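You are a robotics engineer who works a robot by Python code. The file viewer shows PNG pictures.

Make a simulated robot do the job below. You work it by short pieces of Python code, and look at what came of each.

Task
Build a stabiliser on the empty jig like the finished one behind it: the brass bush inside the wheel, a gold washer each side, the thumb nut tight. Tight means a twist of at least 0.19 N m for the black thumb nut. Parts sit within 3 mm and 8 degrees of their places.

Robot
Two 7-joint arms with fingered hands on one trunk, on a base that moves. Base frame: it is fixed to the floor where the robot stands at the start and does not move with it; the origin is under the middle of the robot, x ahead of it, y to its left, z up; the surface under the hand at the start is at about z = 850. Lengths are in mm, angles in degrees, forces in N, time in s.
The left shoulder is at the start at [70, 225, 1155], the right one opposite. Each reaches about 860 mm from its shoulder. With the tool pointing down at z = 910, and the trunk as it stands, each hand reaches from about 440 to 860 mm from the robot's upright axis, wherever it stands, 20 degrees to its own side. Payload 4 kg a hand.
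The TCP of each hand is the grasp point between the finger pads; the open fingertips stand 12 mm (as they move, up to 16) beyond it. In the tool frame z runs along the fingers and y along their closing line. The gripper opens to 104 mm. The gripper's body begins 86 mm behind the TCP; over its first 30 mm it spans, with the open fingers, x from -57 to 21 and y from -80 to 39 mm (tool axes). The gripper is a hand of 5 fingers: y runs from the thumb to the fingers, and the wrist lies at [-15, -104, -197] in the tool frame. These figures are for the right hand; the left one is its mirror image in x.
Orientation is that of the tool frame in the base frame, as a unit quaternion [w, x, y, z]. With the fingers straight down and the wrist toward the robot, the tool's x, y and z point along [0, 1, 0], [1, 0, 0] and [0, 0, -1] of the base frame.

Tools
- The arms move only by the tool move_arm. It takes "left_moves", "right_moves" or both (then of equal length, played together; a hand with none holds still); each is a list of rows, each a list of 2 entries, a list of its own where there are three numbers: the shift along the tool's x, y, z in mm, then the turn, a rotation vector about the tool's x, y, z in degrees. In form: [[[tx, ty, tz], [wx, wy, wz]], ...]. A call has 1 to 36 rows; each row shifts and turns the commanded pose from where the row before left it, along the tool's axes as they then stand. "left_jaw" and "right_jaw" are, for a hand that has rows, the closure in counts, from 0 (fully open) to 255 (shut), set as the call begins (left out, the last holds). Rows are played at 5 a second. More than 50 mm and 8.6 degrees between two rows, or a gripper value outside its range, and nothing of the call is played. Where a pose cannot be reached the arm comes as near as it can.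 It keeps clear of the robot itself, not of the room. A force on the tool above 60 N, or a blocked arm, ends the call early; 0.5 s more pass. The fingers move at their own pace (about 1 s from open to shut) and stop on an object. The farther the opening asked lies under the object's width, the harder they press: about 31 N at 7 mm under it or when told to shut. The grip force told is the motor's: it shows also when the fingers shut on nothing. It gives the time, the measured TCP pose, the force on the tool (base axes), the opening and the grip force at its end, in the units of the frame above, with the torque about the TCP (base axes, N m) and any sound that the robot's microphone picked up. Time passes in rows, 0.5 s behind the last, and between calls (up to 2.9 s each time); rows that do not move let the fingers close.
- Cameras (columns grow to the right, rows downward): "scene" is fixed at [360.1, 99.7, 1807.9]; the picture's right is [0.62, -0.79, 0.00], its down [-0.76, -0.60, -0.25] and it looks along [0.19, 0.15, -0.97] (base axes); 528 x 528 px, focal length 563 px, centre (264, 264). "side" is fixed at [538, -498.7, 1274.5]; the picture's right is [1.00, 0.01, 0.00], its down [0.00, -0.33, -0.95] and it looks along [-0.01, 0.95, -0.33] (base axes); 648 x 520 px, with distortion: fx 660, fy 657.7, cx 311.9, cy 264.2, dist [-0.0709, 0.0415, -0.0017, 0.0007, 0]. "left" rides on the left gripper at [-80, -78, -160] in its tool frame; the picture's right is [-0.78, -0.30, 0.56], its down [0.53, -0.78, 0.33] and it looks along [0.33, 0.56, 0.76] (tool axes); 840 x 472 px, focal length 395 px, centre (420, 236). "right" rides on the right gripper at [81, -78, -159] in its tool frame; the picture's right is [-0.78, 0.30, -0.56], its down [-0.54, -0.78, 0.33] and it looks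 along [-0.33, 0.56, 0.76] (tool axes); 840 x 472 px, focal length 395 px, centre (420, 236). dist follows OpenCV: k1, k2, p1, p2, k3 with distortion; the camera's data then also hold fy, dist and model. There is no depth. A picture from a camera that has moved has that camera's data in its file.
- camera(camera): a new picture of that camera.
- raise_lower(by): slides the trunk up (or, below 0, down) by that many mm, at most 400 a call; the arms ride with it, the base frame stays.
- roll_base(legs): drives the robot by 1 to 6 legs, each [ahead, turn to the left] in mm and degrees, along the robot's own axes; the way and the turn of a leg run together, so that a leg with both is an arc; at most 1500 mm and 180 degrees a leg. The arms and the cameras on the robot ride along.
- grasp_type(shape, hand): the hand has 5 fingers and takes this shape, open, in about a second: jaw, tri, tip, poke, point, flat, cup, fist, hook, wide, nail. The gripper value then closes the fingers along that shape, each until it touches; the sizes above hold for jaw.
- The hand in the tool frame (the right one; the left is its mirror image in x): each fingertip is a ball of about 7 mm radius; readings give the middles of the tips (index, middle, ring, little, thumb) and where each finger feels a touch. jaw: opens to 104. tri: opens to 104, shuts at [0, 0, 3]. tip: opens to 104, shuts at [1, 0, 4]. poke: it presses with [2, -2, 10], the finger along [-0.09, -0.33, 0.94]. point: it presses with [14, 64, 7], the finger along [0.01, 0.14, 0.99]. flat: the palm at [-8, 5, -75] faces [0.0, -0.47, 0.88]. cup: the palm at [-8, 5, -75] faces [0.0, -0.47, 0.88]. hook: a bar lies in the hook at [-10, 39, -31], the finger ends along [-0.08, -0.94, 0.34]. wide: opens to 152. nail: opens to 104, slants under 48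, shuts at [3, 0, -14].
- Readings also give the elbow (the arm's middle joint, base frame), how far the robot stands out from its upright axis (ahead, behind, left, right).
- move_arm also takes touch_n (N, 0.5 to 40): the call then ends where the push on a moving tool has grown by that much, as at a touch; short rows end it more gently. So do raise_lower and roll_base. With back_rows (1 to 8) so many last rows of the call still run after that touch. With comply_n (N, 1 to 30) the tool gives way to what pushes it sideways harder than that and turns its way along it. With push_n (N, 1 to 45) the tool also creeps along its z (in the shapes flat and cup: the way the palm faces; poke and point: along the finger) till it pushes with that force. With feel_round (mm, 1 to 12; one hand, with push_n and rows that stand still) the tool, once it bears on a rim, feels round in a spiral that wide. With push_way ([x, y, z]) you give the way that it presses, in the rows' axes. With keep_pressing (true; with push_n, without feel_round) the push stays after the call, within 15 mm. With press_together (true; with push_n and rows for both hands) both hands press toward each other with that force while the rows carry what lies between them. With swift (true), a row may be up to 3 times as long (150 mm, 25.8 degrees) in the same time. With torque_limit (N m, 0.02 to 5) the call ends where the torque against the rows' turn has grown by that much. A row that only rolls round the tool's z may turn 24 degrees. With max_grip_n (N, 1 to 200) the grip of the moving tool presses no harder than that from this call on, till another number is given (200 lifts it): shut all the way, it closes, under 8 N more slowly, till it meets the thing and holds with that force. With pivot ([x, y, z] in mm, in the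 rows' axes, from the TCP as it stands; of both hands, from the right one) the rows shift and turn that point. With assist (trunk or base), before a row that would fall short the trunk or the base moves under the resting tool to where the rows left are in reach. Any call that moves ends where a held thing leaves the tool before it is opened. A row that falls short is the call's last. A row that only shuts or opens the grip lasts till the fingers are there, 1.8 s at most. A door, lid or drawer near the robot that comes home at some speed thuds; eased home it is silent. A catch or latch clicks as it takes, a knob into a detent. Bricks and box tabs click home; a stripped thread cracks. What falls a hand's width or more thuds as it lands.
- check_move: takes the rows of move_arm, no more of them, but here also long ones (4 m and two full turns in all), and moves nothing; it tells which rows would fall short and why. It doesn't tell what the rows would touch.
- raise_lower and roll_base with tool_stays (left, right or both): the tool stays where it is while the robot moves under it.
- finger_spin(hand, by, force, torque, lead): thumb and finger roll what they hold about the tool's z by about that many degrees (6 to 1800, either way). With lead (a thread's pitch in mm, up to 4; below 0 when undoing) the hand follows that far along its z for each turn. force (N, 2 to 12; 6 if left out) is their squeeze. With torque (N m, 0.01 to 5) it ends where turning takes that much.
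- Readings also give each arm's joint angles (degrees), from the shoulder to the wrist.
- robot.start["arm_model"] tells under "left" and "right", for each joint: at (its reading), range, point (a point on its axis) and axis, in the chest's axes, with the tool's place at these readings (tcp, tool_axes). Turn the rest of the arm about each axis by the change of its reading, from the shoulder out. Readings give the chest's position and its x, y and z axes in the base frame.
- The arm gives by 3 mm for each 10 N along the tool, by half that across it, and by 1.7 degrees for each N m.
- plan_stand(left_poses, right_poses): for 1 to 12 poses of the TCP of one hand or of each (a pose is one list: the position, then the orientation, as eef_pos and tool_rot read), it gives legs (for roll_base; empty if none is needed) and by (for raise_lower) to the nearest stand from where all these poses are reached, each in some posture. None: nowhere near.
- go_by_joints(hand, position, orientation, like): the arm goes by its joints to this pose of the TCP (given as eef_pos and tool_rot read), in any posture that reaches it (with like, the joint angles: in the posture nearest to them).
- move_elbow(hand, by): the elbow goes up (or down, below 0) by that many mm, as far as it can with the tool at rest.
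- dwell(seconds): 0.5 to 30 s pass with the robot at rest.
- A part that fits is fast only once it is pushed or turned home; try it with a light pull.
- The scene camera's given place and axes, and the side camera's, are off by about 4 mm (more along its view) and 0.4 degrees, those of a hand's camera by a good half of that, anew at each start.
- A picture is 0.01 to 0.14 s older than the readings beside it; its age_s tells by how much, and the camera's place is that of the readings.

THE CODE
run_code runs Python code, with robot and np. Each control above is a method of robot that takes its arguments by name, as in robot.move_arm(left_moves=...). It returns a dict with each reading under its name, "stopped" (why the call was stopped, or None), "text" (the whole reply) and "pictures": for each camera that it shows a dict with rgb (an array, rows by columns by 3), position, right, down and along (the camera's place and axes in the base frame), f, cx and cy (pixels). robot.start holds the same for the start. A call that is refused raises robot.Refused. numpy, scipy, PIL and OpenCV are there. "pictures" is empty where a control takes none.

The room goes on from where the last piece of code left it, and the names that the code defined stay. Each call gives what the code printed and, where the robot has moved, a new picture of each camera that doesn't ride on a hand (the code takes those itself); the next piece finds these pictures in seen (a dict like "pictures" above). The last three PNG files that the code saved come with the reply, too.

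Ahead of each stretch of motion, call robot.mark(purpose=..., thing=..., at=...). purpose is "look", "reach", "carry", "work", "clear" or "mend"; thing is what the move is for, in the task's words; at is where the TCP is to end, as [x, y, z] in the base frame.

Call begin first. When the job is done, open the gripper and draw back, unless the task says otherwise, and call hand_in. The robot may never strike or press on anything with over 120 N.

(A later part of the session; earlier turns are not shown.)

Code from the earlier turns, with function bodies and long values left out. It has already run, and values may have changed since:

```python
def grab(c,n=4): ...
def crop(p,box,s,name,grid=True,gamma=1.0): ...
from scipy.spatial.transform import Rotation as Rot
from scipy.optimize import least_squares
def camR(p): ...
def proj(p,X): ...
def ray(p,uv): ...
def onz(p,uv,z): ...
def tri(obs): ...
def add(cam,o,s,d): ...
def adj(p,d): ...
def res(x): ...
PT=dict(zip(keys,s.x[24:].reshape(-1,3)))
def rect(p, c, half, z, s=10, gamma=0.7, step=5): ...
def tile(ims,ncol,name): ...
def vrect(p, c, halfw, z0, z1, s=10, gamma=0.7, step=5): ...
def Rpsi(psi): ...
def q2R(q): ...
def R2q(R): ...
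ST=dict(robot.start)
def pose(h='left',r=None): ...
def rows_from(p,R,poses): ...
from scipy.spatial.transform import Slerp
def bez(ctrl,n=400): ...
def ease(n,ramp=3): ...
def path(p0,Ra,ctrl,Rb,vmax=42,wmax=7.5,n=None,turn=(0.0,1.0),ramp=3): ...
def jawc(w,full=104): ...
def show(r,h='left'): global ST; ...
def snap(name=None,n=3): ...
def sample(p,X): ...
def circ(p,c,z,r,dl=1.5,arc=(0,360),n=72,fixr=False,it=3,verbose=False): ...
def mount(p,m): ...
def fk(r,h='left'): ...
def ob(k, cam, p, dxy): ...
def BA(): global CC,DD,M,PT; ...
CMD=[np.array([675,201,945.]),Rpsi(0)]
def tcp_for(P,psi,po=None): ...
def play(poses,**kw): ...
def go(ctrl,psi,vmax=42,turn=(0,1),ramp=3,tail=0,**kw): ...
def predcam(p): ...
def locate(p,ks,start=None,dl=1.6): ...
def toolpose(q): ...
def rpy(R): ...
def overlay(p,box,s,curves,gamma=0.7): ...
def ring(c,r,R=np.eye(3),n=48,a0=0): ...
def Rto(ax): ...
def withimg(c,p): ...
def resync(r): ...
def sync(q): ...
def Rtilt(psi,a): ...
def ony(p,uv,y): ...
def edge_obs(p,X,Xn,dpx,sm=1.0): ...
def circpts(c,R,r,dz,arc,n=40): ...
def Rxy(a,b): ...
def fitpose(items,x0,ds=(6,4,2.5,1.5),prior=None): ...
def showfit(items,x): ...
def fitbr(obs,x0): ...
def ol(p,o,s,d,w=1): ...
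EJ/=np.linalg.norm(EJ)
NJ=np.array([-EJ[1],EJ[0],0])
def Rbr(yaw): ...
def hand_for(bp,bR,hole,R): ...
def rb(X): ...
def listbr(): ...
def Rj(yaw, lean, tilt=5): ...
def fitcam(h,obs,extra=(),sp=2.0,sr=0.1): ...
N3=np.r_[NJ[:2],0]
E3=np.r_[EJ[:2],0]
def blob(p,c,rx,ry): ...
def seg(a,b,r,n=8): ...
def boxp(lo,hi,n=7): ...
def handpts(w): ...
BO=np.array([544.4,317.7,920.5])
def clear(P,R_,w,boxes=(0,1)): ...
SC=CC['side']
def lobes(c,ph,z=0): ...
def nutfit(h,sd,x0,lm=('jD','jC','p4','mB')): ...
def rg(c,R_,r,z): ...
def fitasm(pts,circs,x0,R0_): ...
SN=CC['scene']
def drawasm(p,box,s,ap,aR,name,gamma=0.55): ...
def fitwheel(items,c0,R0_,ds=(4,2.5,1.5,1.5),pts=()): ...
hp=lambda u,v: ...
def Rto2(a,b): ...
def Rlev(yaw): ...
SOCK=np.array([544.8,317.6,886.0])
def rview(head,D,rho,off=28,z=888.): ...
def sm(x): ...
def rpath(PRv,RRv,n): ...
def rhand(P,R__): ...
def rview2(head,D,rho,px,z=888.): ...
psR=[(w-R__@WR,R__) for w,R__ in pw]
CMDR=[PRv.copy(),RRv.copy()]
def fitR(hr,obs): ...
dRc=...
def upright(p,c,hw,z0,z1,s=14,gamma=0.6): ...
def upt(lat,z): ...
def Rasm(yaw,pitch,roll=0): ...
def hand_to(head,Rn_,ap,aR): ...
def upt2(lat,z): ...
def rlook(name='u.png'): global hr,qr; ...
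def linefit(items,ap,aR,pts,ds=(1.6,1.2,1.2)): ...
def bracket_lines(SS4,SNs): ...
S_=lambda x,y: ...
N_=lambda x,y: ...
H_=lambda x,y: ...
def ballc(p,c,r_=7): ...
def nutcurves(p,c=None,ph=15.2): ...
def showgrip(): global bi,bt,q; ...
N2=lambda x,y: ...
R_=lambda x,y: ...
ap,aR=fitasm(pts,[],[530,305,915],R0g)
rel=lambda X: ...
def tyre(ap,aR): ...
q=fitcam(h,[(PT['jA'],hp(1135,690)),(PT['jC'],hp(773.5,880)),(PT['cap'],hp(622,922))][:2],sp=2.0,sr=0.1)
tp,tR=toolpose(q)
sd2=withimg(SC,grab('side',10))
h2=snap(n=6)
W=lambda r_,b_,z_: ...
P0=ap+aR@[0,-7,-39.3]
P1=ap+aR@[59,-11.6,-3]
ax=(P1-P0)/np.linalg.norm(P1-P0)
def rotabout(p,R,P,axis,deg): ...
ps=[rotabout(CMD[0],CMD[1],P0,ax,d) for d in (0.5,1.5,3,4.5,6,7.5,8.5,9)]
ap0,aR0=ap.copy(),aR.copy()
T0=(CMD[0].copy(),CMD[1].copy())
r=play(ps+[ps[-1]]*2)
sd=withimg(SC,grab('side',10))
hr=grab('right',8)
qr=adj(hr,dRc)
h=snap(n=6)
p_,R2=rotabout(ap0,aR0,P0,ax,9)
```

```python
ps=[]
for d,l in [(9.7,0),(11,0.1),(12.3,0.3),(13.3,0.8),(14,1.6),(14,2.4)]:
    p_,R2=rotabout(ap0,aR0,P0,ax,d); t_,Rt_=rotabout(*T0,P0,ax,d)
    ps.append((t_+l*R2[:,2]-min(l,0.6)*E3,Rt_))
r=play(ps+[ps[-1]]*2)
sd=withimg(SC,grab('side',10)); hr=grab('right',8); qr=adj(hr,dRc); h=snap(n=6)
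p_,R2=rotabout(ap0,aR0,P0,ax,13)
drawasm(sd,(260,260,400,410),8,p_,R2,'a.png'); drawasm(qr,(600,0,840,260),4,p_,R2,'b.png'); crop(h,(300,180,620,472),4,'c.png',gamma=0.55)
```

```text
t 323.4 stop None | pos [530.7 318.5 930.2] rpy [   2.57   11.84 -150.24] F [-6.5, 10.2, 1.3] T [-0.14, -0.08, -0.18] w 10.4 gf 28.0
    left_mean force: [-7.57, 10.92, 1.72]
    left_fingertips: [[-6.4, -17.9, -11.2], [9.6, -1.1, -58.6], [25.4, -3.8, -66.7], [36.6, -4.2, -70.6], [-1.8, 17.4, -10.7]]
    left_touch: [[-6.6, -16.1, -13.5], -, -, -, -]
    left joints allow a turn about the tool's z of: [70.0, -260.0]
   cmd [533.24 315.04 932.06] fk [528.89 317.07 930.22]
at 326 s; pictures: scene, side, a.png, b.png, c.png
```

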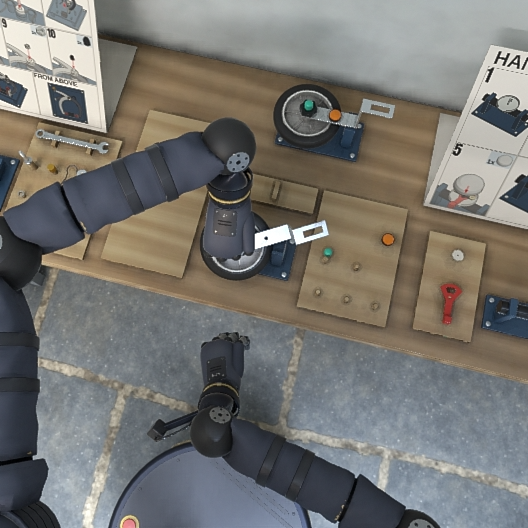

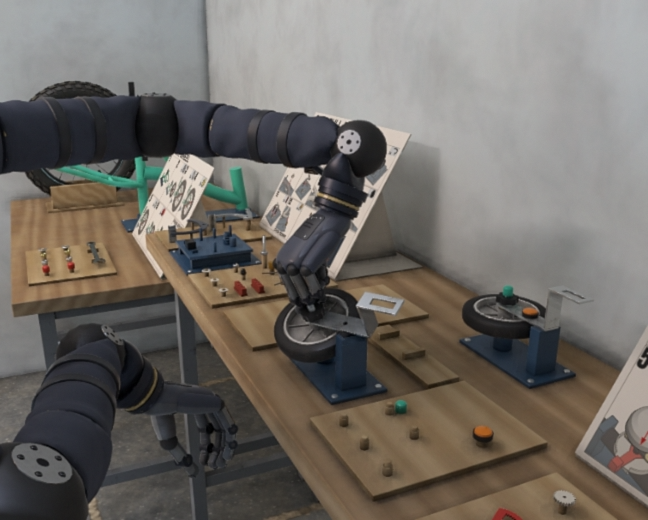

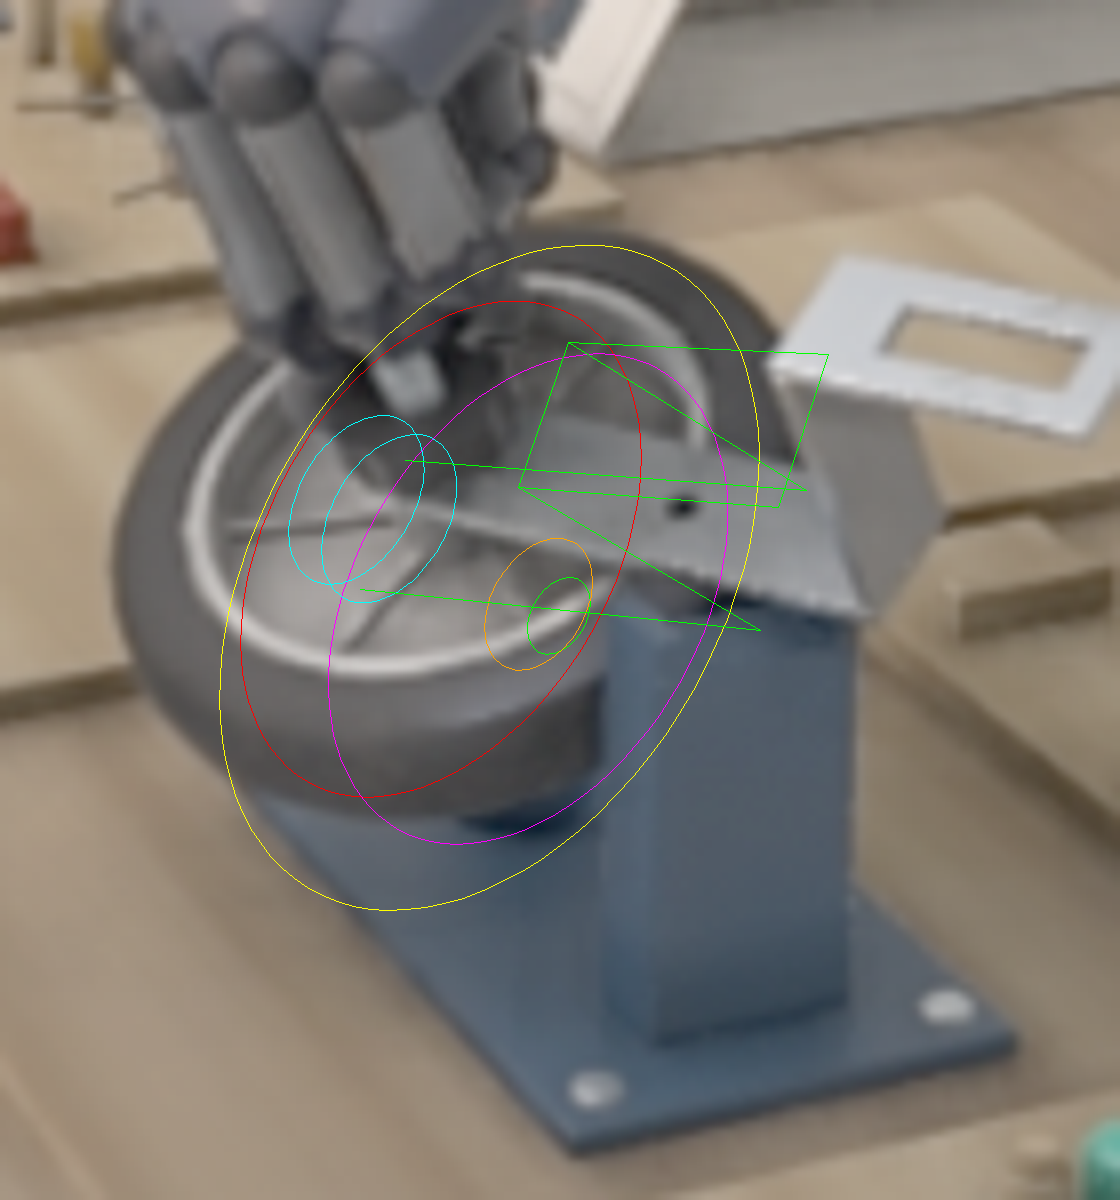

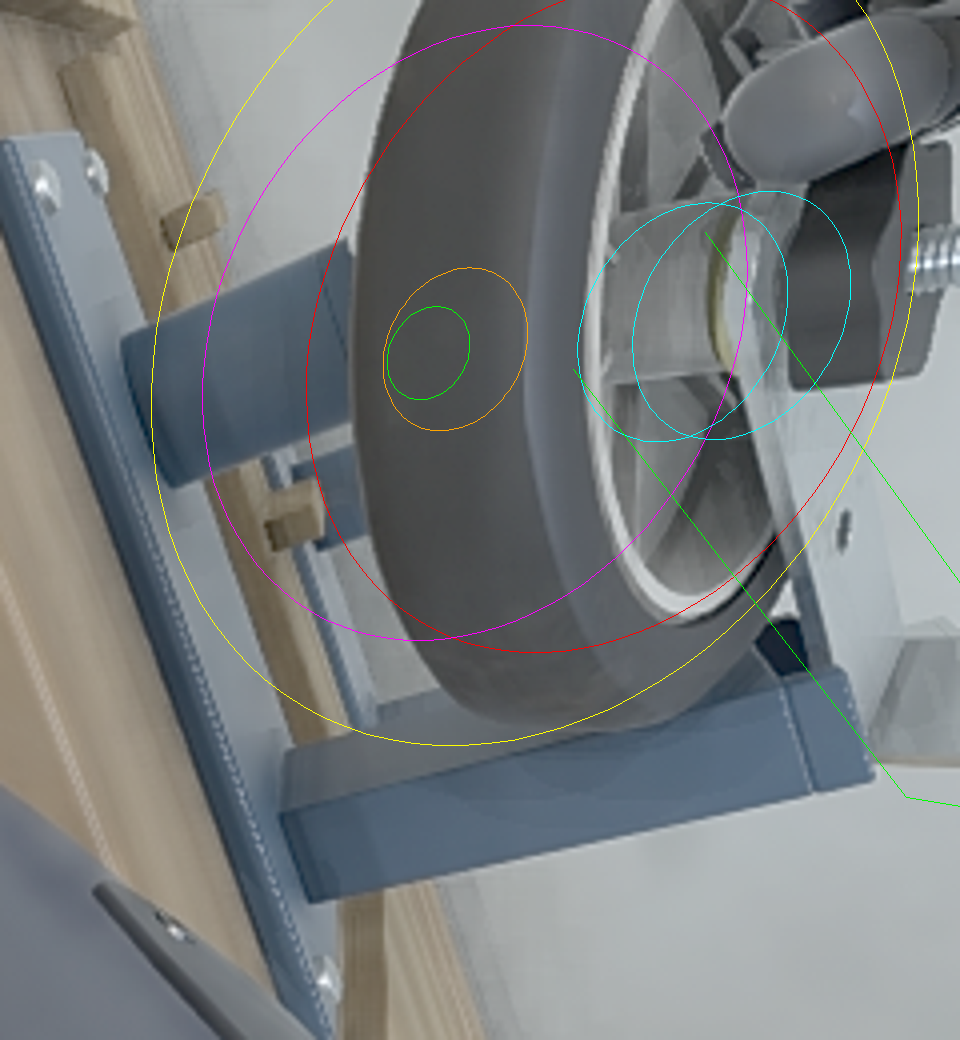

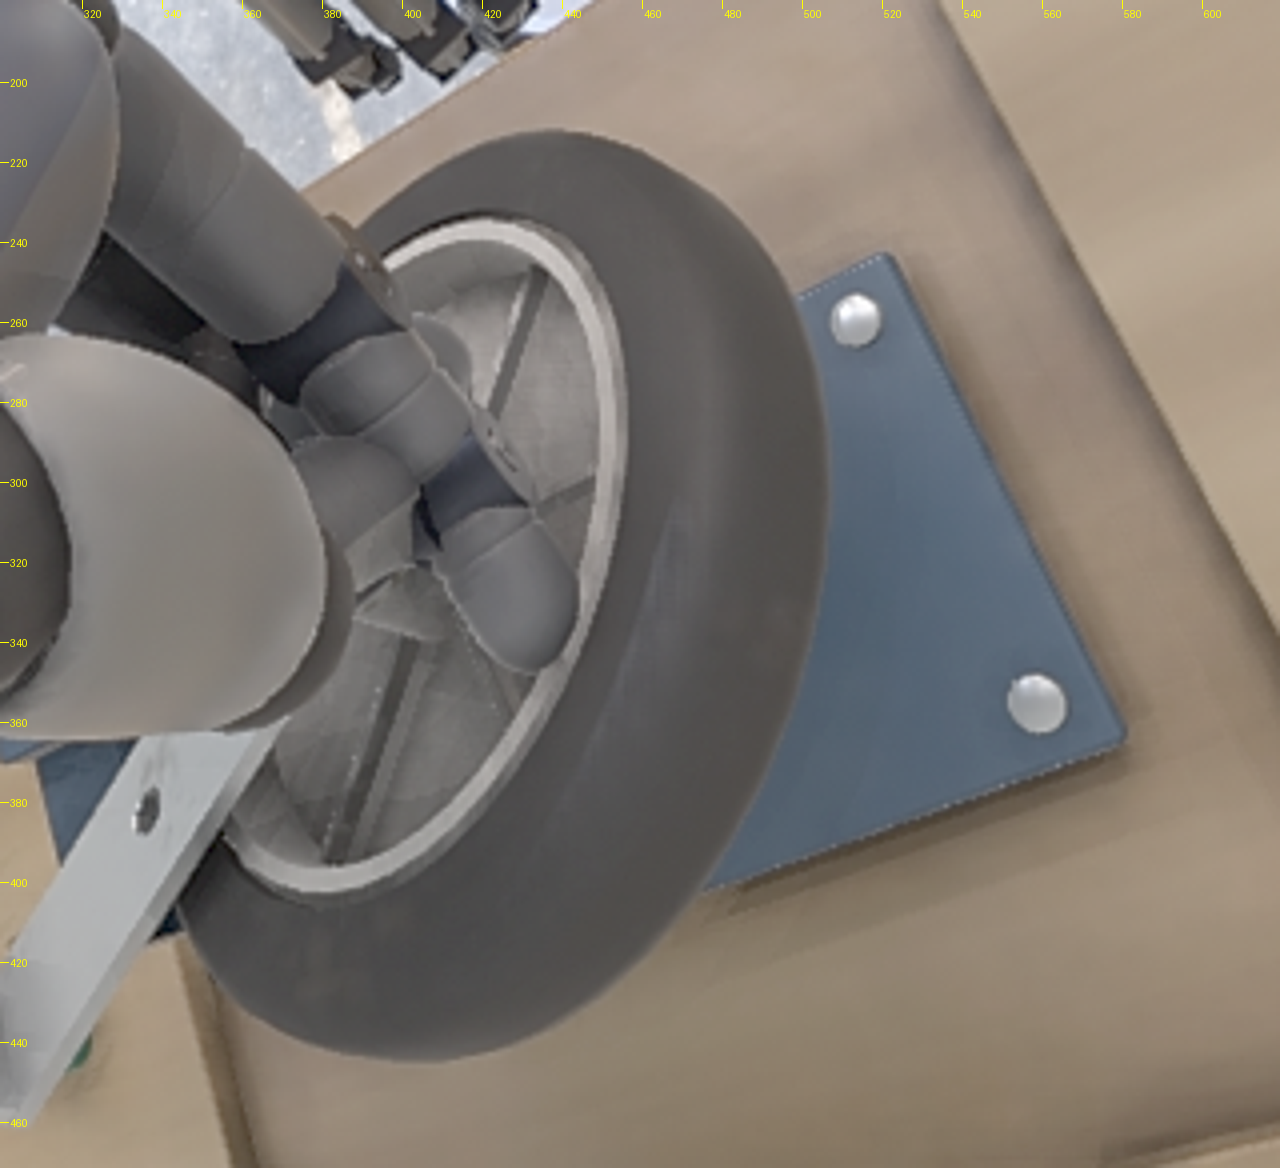

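```python
sd=withimg(SC,grab('side',10)); sn=withimg(SN,grab('scene',10)); hr=grab('right',8); qr=adj(hr,dRc); h=snap(n=6)
crop(sd,(270,270,420,375),10,'a.png',gamma=0.65)
crop(sn,(190,205,340,295),9,'b.png',gamma=0.8)
crop(hr,(630,0,840,230),5,'c.png',gamma=0.6)
```

```text
at 330 s; pictures: a.png, b.png, c.png
```

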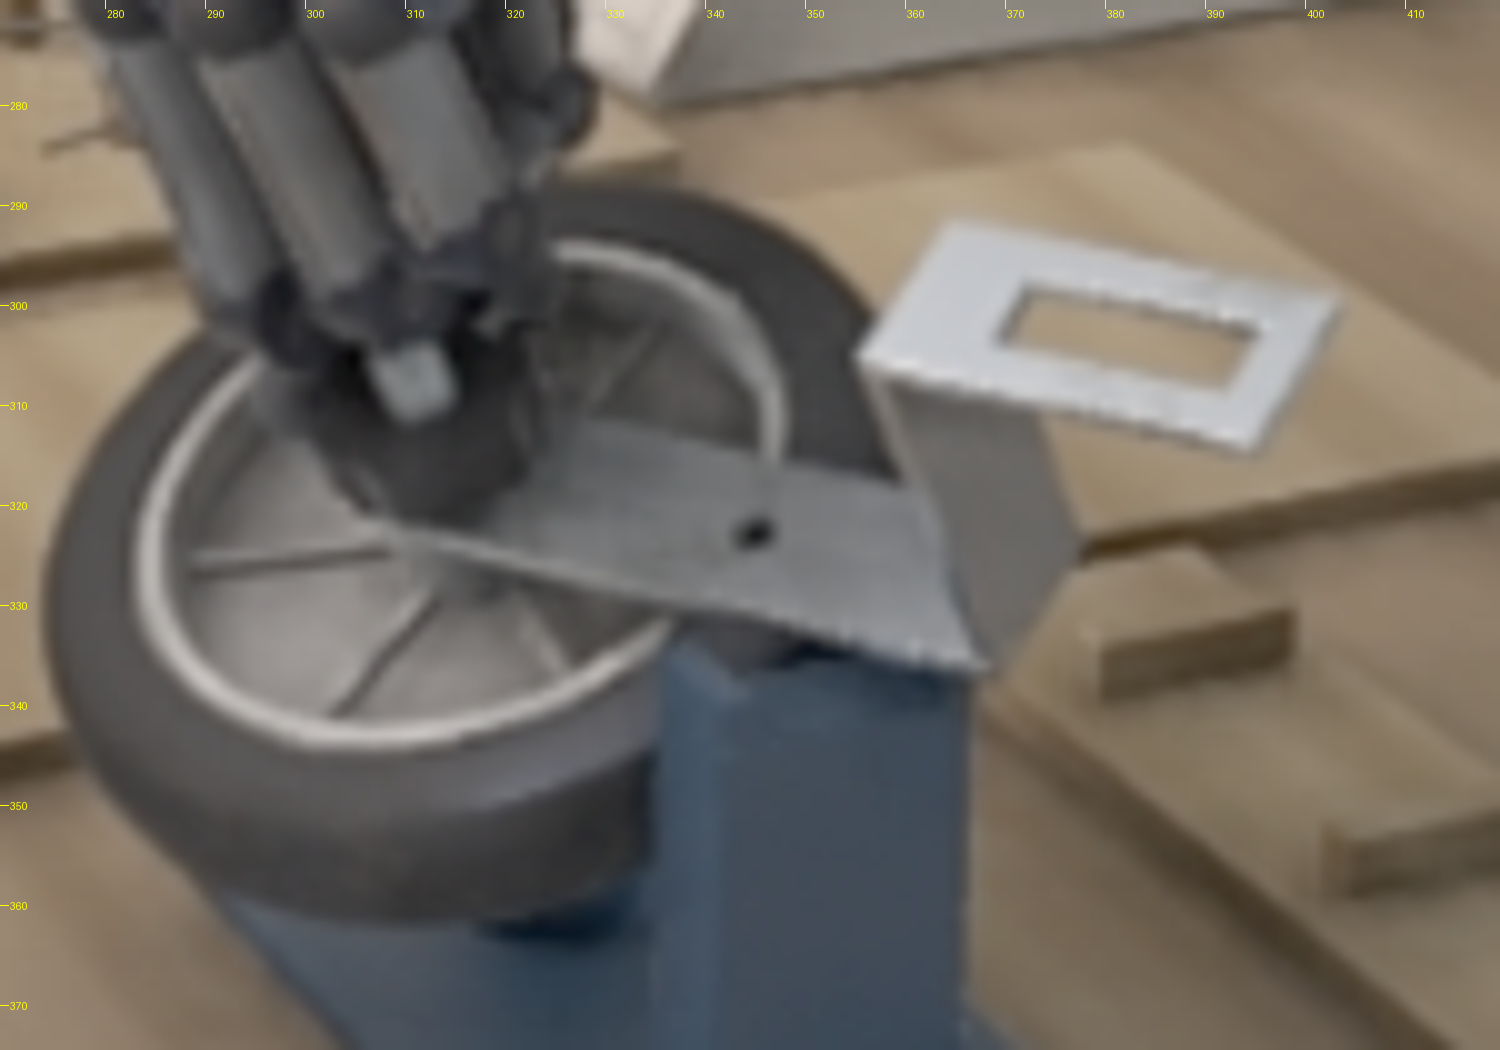

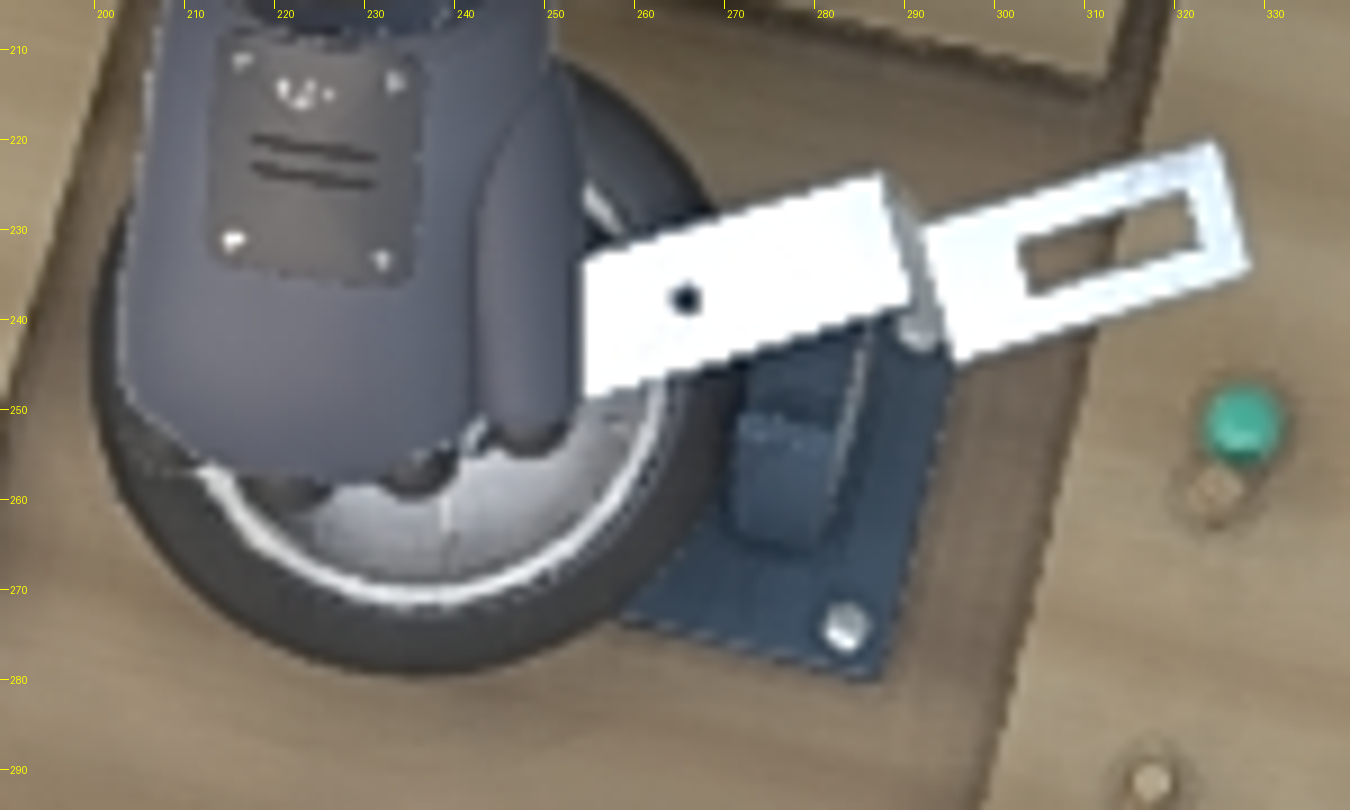

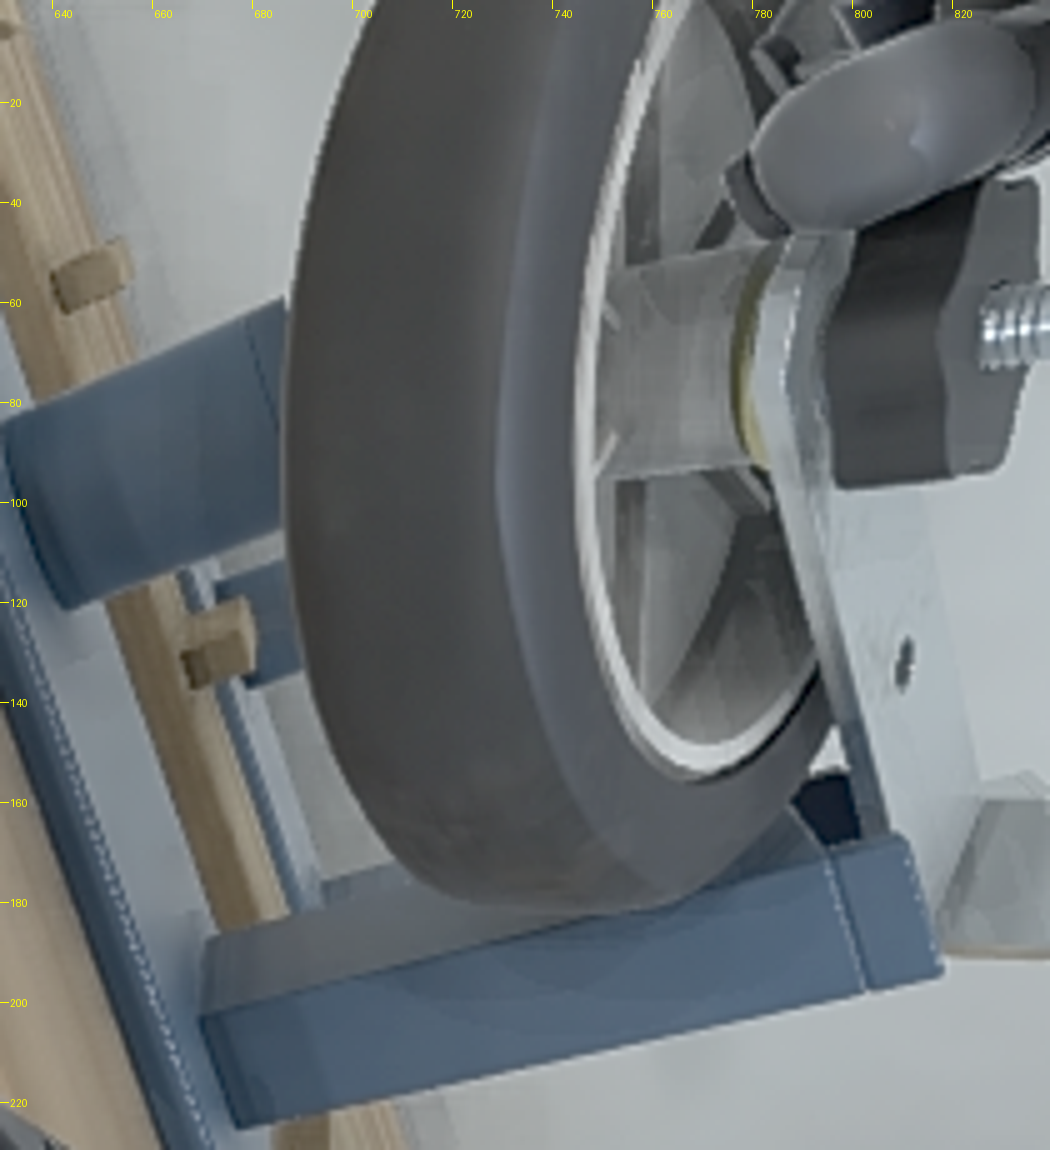

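```python
S3=lambda x,y: np.array([270+x/10-0.4,270+y/10])
pts=[(sd,'tFL',S3(853,353),1),(sd,'tBL',S3(948,218),1),(sd,'tFR',S3(1255,450),1),(sd,'tBR',S3(1342,292),1),(sd,'lF',S3(992,678),.5),(sd,'lB',S3(1082,545),.7),(sd,'S',S3(755,532),1),
(sn,'tBL',N2(922,230),1),(sn,'tBR',N2(1215,140),1),(sn,'tFR',N2(1251,268),1),(sn,'tFL',N2(957,363),1),(sn,'S',N2(685,298),1),(sn,'iB',N2(882,172),1),
(qr,'S',R_(905,665),0.4)]
circs=[(sn,43.5,-8,[N2(*p) for p in [(418,596),(300,565),(540,560),(640,460),(215,480)]],0.7),(sd,43.5,-8,[S3(*p) for p in [(150,570),(375,738),(220,690),(560,245),(775,420),(560,690),(200,425)]],0.7)]
ap,aR=fitasm(pts,circs,[530,305,925],Rot.from_euler('ZYX',[-40,0,25],degrees=True).as_matrix())
for k,X in dict(nut=(0,0,7.3),headbot=(0,0,-39.3),washer=(0,0,-34),wheelc=(0,0,-19),bolttop=(0,0,22.1),footF=(87,-11.6,-3),footB=(87,11.6,-3),foot70F=(70,-11.6,-3),foot60F=(60,-11.6,-3)).items(): print(k,ap+aR@X,rel(ap+aR@X))
RBs=np.array([rel(x) for x in tyre(ap,aR)]); print('low',RBs[RBs[:,2].argmin()],'rmax',RBs[RBs[:,0].argmax()])
print('axis rb',rb(aR[:,2]),'x',rb(aR[:,0]))
Hc=lambda x,y: np.array([300+x/4,180+y/4])
q=fitcam(h,[(PT['jA'],Hc(1037,703)),(PT['jB'],Hc(855,320))],sp=2.0,sr=0.1)
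tp,tR=toolpose(q); print('tool',tp,rel(tp),rpy(tR),'cmd',CMD[0],rpy(CMD[1]))
FT=np.array(ST['left_fingertips'])+[0,0.5,3.7]
for i in (0,4): X=tp+tR@FT[i]; print('tip',i,rel(X),'in asm',aR.T@(X-ap))
drawasm(sd,(260,260,420,410),8,ap,aR,'a.png'); drawasm(q,(250,180,650,472),4,ap,aR,'b.png'); drawasm(qr,(600,0,840,260),4,ap,aR,'c.png')
```

```text
hole [531.04 296.22 929.88] ZYX [-35.04  -1.75  28.06] axis [-0.29 -0.37  0.88] res [ 0.7  0.2  0.3 -0.2 -0.1 -0.4  0.1  0.8  0.5  0.2  0.4 -0.1 -0.1 -0.7 -0.2  0.1  0.   0.5 -0.4  0.5 -0.3 -0.4 -0.3  0.2 -1.   0.8  1.4 -0.7 -0.2
  0.  -0.5 -0.1  0.1  0.2 -0.4 -0.3  0.3 -0.6 -1.   0.1]
nut [528.91 293.53 936.32] [ 15.28 -24.47 936.32]
headbot [542.52 310.75 895.21] [  5.28  -4.92 895.21]
washer [540.97 308.79 899.89] [  6.42  -7.15 899.89]
wheelc [536.59 303.25 913.12] [  9.63 -13.44 913.12]
bolttop [524.59 288.06 949.37] [ 18.45 -30.68 949.37]
footF [597.38 238.93 924.44] [ 93.41  15.07 924.44]
footB [608.86 255.89 935.35] [ 82.78  32.56 935.35]
foot70F [583.46 248.69 923.92] [ 78.75   6.48 923.92]
foot60F [575.28 254.42 923.61] [ 70.13   1.42 923.61]
low [ 30.96 -55.76 878.74] rmax [ 69.86  -9.07 903.95]
axis rb [ 0.21 -0.42  0.88] x [0.86 0.51 0.03]
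d [-1.65 -0.16 -1.7   0.    0.01 -0.02] res [-0.2 -0.1  0.3  0.1]
tool [529.82 318.72 928.21] [ -7.25 -13.15 928.21] [   2.37   11.8  -150.14] cmd [533.24 315.04 932.06] [   2.51   11.88 -149.82]
tip 0 [-15.36   1.72 938.84] in asm [-13.11  34.98  -8.03]
tip 4 [ -7.59 -32.2  931.32] in asm [-23.78   2.31   1.23]
at 330 s; pictures: a.png, b.png, c.png
```

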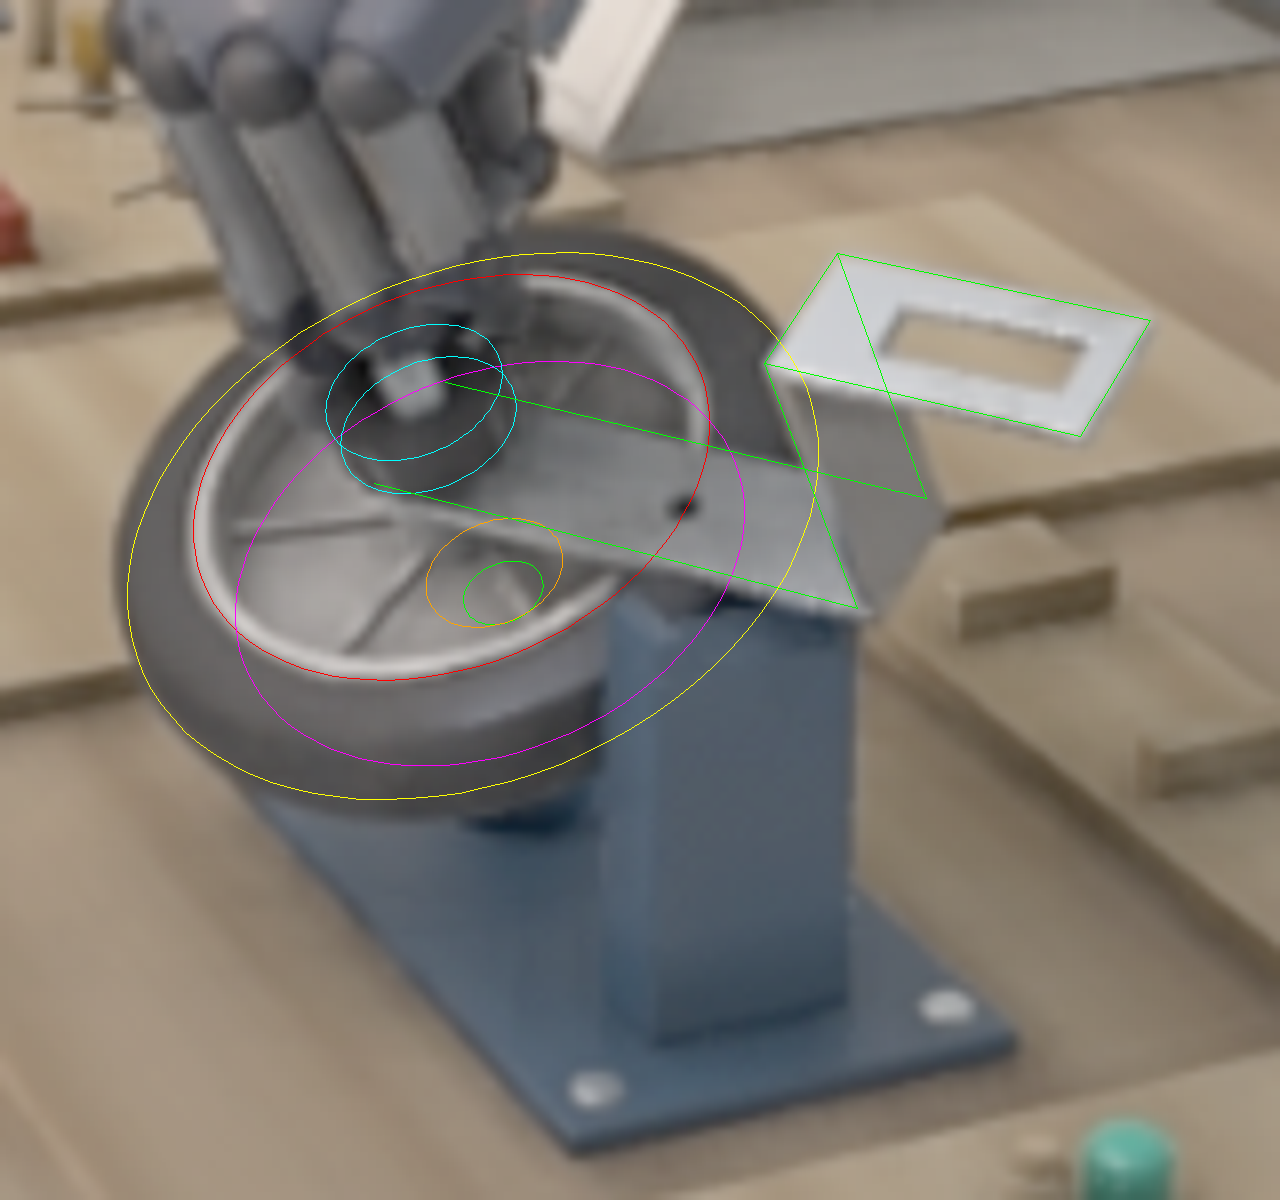

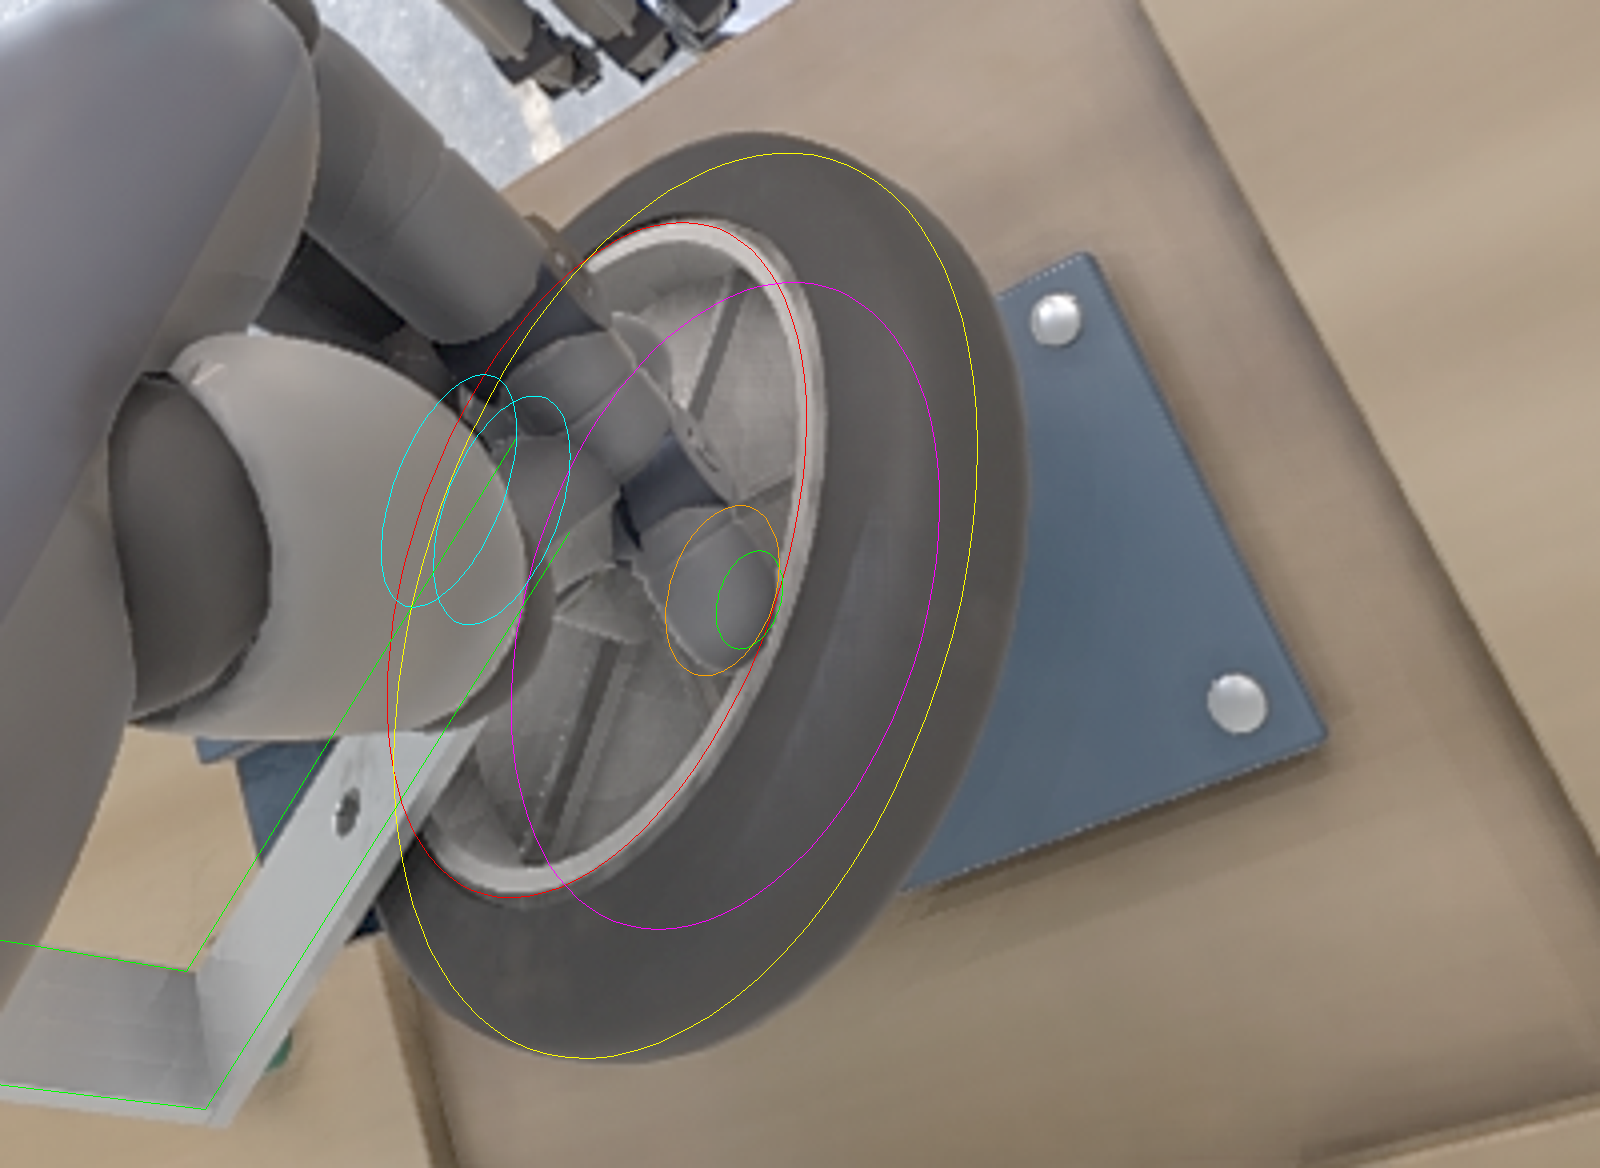

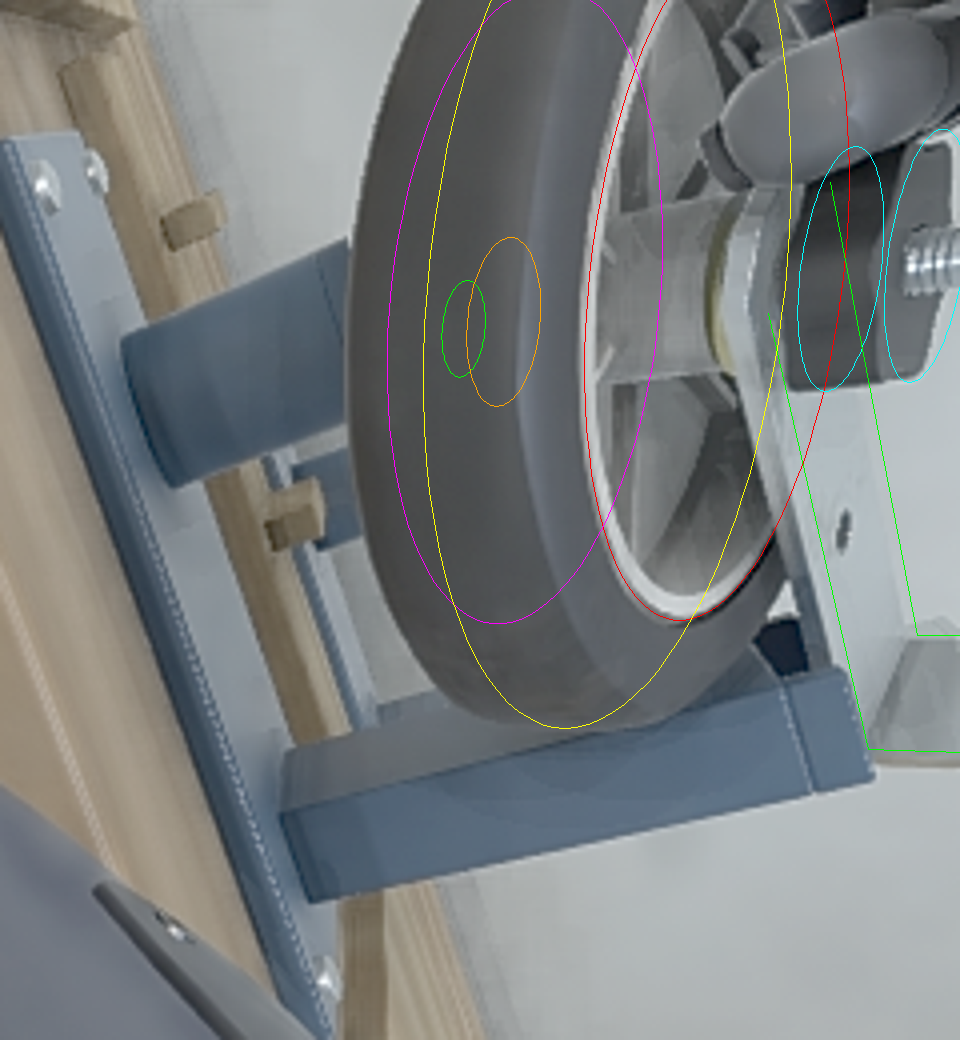

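```python
print(CMDR, pose('right'))
print(len(psR), [np.round(p[0]) for p in psR][::3], rpy(psR[0][1]), rpy(psR[-1][1]))
def RfromAxes(y,z):
    z=np.array(z,float); z/=np.linalg.norm(z); y=np.array(y,float); y=y-(y@z)*z; y/=np.linalg.norm(y); return np.stack([np.cross(y,z),y,z],1)
RG=RfromAxes(-aR[:,2],aR[:,1]); PG=ap+aR@[117,0,54.5]-RG@[0,0,7]
print('grip',PG,rel(PG),RG,'wrist',PG+RG@[-15,-104,-197],rel(PG+RG@[-15,-104,-197]))
pr,Rr=pose('right')
print('cur wrist',pr+Rr@[-15,-104,-197],Rr,'angle',np.degrees(Rot.from_matrix(Rr.T@RG).as_rotvec()))
# final (upright) pose
aRf=Rot.from_euler('z',-65.4,degrees=True).as_matrix(); apf=BO.copy()
RF=RfromAxes(-aRf[:,2],aRf[:,1]); PF=apf+aRf@[117,0,54.5]-RF@[0,0,7]
print('final',PF,'wrist',PF+RF@[-15,-104,-197])
ps1=path(pr,Rr,[pr+[0,0,160],PG-RG[:,2]*150+[0,0,50],PG-RG[:,2]*50],RG,vmax=45,wmax=8.2,turn=(0.1,0.95))
print(len(ps1)); print(robot.check_move(right_moves=rows_from(pr,Rr,ps1))['text'])
```

```text
[array([385.78, 207.55, 758.59]), array([[-0.76,  0.61,  0.23],
       [ 0.61,  0.79, -0.11],
       [-0.25,  0.05, -0.97]])] (array([384.5, 208.3, 760.3]), array([[-0.75,  0.62,  0.23],
       [ 0.61,  0.79, -0.11],
       [-0.25,  0.06, -0.97]]))
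34 [array([ 401., -191., 1148.]), array([ 408., -186., 1124.]), array([ 417., -167., 1075.]), array([ 419., -135., 1024.]), array([417., -96., 977.]), array([412., -53., 933.]), array([406.,  -6., 893.]), array([399.,  43., 855.]), array([392.,  95., 819.]), array([387., 149., 787.]), array([385., 192., 765.]), array([386., 208., 759.])] [-0.04 -0.03  0.18] [-14.41  -3.11  52.14]
grip [607.41 203.82 978.24] [129.51   9.58 978.24] [[ 0.82  0.29  0.49]
 [-0.57  0.37  0.73]
 [ 0.03 -0.88  0.47]] wrist [467.26  30.02 976.89] [ 229.22 -190.19  976.89]
cur wrist [287.02 138.88 948.79] [[-0.75  0.62  0.23]
 [ 0.61  0.79 -0.11]
 [-0.25  0.06 -0.97]] angle [ -14.13 -143.99  -91.25]
final [586.74 208.41 975.  ] wrist [ 401.38  140.04 1079.  ]
28
right hand would fall short: row 15, 16, 17, 18, 19, 20, 21, 22, 23, 24, 25, 26, 27 (row 15: the arm would meet the robot's body; short by 6.0 mm and 3.0 degrees; another posture of the arm reaches the last pose; with assist the robot looks for a place from which the rows are in reach)
right fingertips at the last pose, as now bent (base frame): [[594.0, 170.0, 945.0], [580.0, 180.0, 945.0], [566.0, 187.0, 942.0], [547.0, 188.0, 934.0], [581.0, 164.0, 967.0]]
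at 332 s; pictures: scene, side
```

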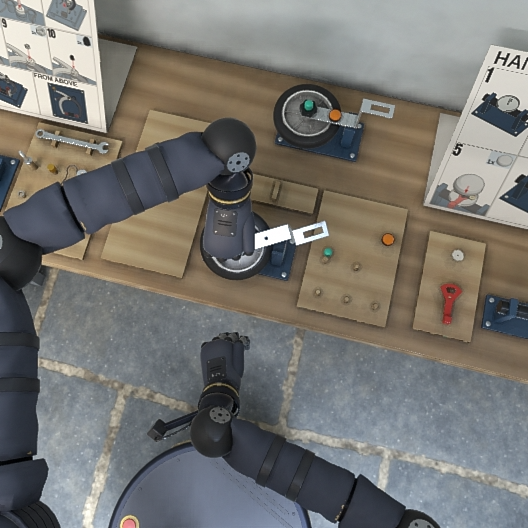

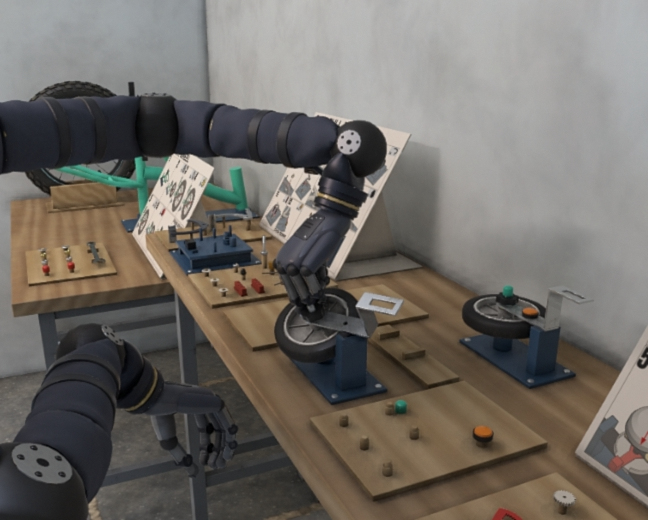

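```python
AR=robot.start['arm_model']['right']; print(AR['range'],AR['at'])
def fkq(qs,h='right',full=False,chest=None):
    A=robot.start['arm_model'][h]; T=np.eye(4); Js=[]
    C=np.array(ST['chest position']) if chest is None else chest
    for qq,q0,pt,a_ in zip(qs,A['at'],A['point'],A['axis']):
        Js.append(T[:3,:3]@np.array(pt)+T[:3,3]+C)
        R=Rot.from_rotvec(np.radians(qq-q0)*np.array(a_)/np.linalg.norm(a_)).as_matrix()
        G=np.eye(4);G[:3,:3]=R;G[:3,3]=np.array(pt)-R@np.array(pt);T=T@G
    p=T[:3,:3]@np.array(A['tcp'])+T[:3,3]+C; R=T[:3,:3]@np.array(A['tool_axes']).T
    return (p,R,np.array(Js)) if full else (p,R)
def ikq(p,R,q0,h='right',w=0.02,qref=None):
    A=robot.start['arm_model'][h]; lo,hi=np.array(A['range']).T; qref=q0 if qref is None else qref
    def f(x):
        a,b=fkq(x,h); return np.r_[a-p,3*np.degrees(Rot.from_matrix(b.T@R).as_rotvec()),w*(x-qref)]
    s=least_squares(f,np.clip(q0,lo+.1,hi-.1),bounds=(lo,hi)); return s.x,np.abs(s.fun[:6]).max()
qR=np.array(ST['right_joint angles']); print(fkq(qR)[0],pr)
rng=np.random.default_rng(0); lo,hi=np.array(AR['range']).T
for nm,(p_,R2) in dict(grip=(PG,RG),final=(PF,RF)).items():
    sols=[]
    for i in range(30):
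        x,e=ikq(p_,R2,rng.uniform(lo,hi) if i else qR,qref=qR)
        if e<1 and not any(np.abs(x-s).max()<8 for s in sols): sols.append(x)
    for x in sols: print(nm,np.round(x),'elbow',np.round(fkq(x,full=True)[2][3]))
```

```text
[[-66.0, 170.0], [-23.0, 147.0], [-147.0, 147.0], [2.0, 144.0], [-164.0, 164.0], [-115.0, 115.0], [-172.0, 172.0]] [106.14, 12.02, -74.39, 78.28, -112.31, 96.06, -117.75]
[383.   208.14 760.07] [384.5 208.3 760.3]
grip [ 70.   9. -98.  82. -27. -21. -79.] elbow [ 376. -257. 1053.]
grip [  21.  -23.  -19.   82. -143.   43.  -50.] elbow [192. -88. 892.]
grip [ 63.  10. -88.  82. 164.  19.  81.] elbow [ 361. -259. 1018.]
grip [ 21. -23. -19.  82.  37. -43. 130.] elbow [192. -88. 892.]
final [  64.   -7.  -78.   84. -164.   75.   63.] elbow [ 362. -164. 1029.]
final [  34.  -23.  -46.   84.  -13.  -76. -153.] elbow [245. -81. 927.]
at 332 s; pictures: none, as the robot has not moved
```

```python
def handptsR(w):
    X,rr=handpts(w); X=X*[-1,1,1]
    ex=np.array([[-11,w/2+7,6],[-28,w/2+7,2],[-43,w/2+7,-15],[-28,max(w/2+12,38),-28],[-43,max(w/2+12,38),-40]],float)
    return np.r_[X,ex],np.r_[rr,[9]*5]
qL=np.array(ST['left_joint angles'])
def leftbody():
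    p,R,J=fkq(qL,'left',True); X,rr=handpts(10)
    P=[p+X@R.T]; Rr_=[rr]
    for a,b,r_ in [(J[1],J[3],62),(J[3],J[5],52)]:
        t=np.linspace(0,1,12)[:,None]; P.append(a+(b-a)*t); Rr_.append(np.full(12,r_))
    return np.concatenate(P),np.concatenate(Rr_)
LB,LBr=leftbody()
def asmpts(ap,aR):
    P=[tyre(ap,aR)[::4]]
    P.append(ap+np.array([[x,y,z] for x,z in [(s,0) for s in range(0,90,8)]+[(88,s) for s in range(0,56,6)]+[(s,55) for s in range(88,141,4)] for y in (-11.6,0,11.6)])@aR.T)
    return np.concatenate(P)
def clearR(p,R,w=12,J=None):
    X,rr=handptsR(w); Y=p+X@R.T
    if J is not None:
        t=np.linspace(0,1,10)[:,None]; Y=np.r_[Y,J[3]+(J[5]-J[3])*t]; rr=np.r_[rr,np.full(10,50)]
    b=(Y[:,:2]-SOCK[:2])@NJ; r_=(Y[:,:2]-SOCK[:2])@EJ
    db=np.hypot(np.maximum(-95-b,0),np.maximum(Y[:,2]-870,0))-rr
    dl=(np.linalg.norm(Y[:,None]-LB[None],axis=2)-rr[:,None]-LBr[None]).min()
    da=(np.linalg.norm(Y[:,None]-asmpts(ap,aR)[None],axis=2)-rr[:,None]).min()
    return np.round([db.min(),dl,da])
Ppre=PG-RG[:,2]*50
q2,e=ikq(Ppre,RG,np.array([70,9,-98,82,-27,-21,-79.]),qref=np.array([65,5,-95,85,-27,-21,-79.])); print(np.round(q2),e)
for t in np.linspace(0,1,11):
    x=qR+(q2-qR)*t; p_,R2,J=fkq(x,full=True); print(round(t,1),np.round(rel(p_)),'wrist',np.round(J[5]),clearR(p_,R2,30,J))
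x=np.array([70,9,-98,82,-27,-21,-79.])
sl=Slerp([0,1],Rot.from_matrix([RG,RF]))
for t in np.linspace(0,1,6):
    x,e=ikq(PG+(PF-PG)*t,sl(t).as_matrix(),x); print(np.round(x),round(e,2))
```

```text
[ 65.  16. -96.  90. -31. -22. -81.] 0.0009996729576187136
Traceback (most recent call last):
  File "code181", line 29, in <module>
    x=qR+(q2-qR)*t; p_,R2,J=fkq(x,full=True); print(round(t,1),np.round(rel(p_)),'wrist',np.round(J[5]),clearR(p_,R2,30,J))
                                                                                                        ~~~~~~^^^^^^^^^^^^
  File "code181", line 21, in clearR
    b=(Y[:,:2]-SOCK[:2])@NJ; r_=(Y[:,:2]-SOCK[:2])@EJ
      ~~~~~~~~~~~~~~~~~~^~~
ValueError: matmul: Input operand 1 has a mismatch in its core dimension 0, with gufunc signature (n?,k),(k,m?)->(n?,m?) (size 3 is different from 2)
at 332 s; pictures: none, as the robot has not moved
```

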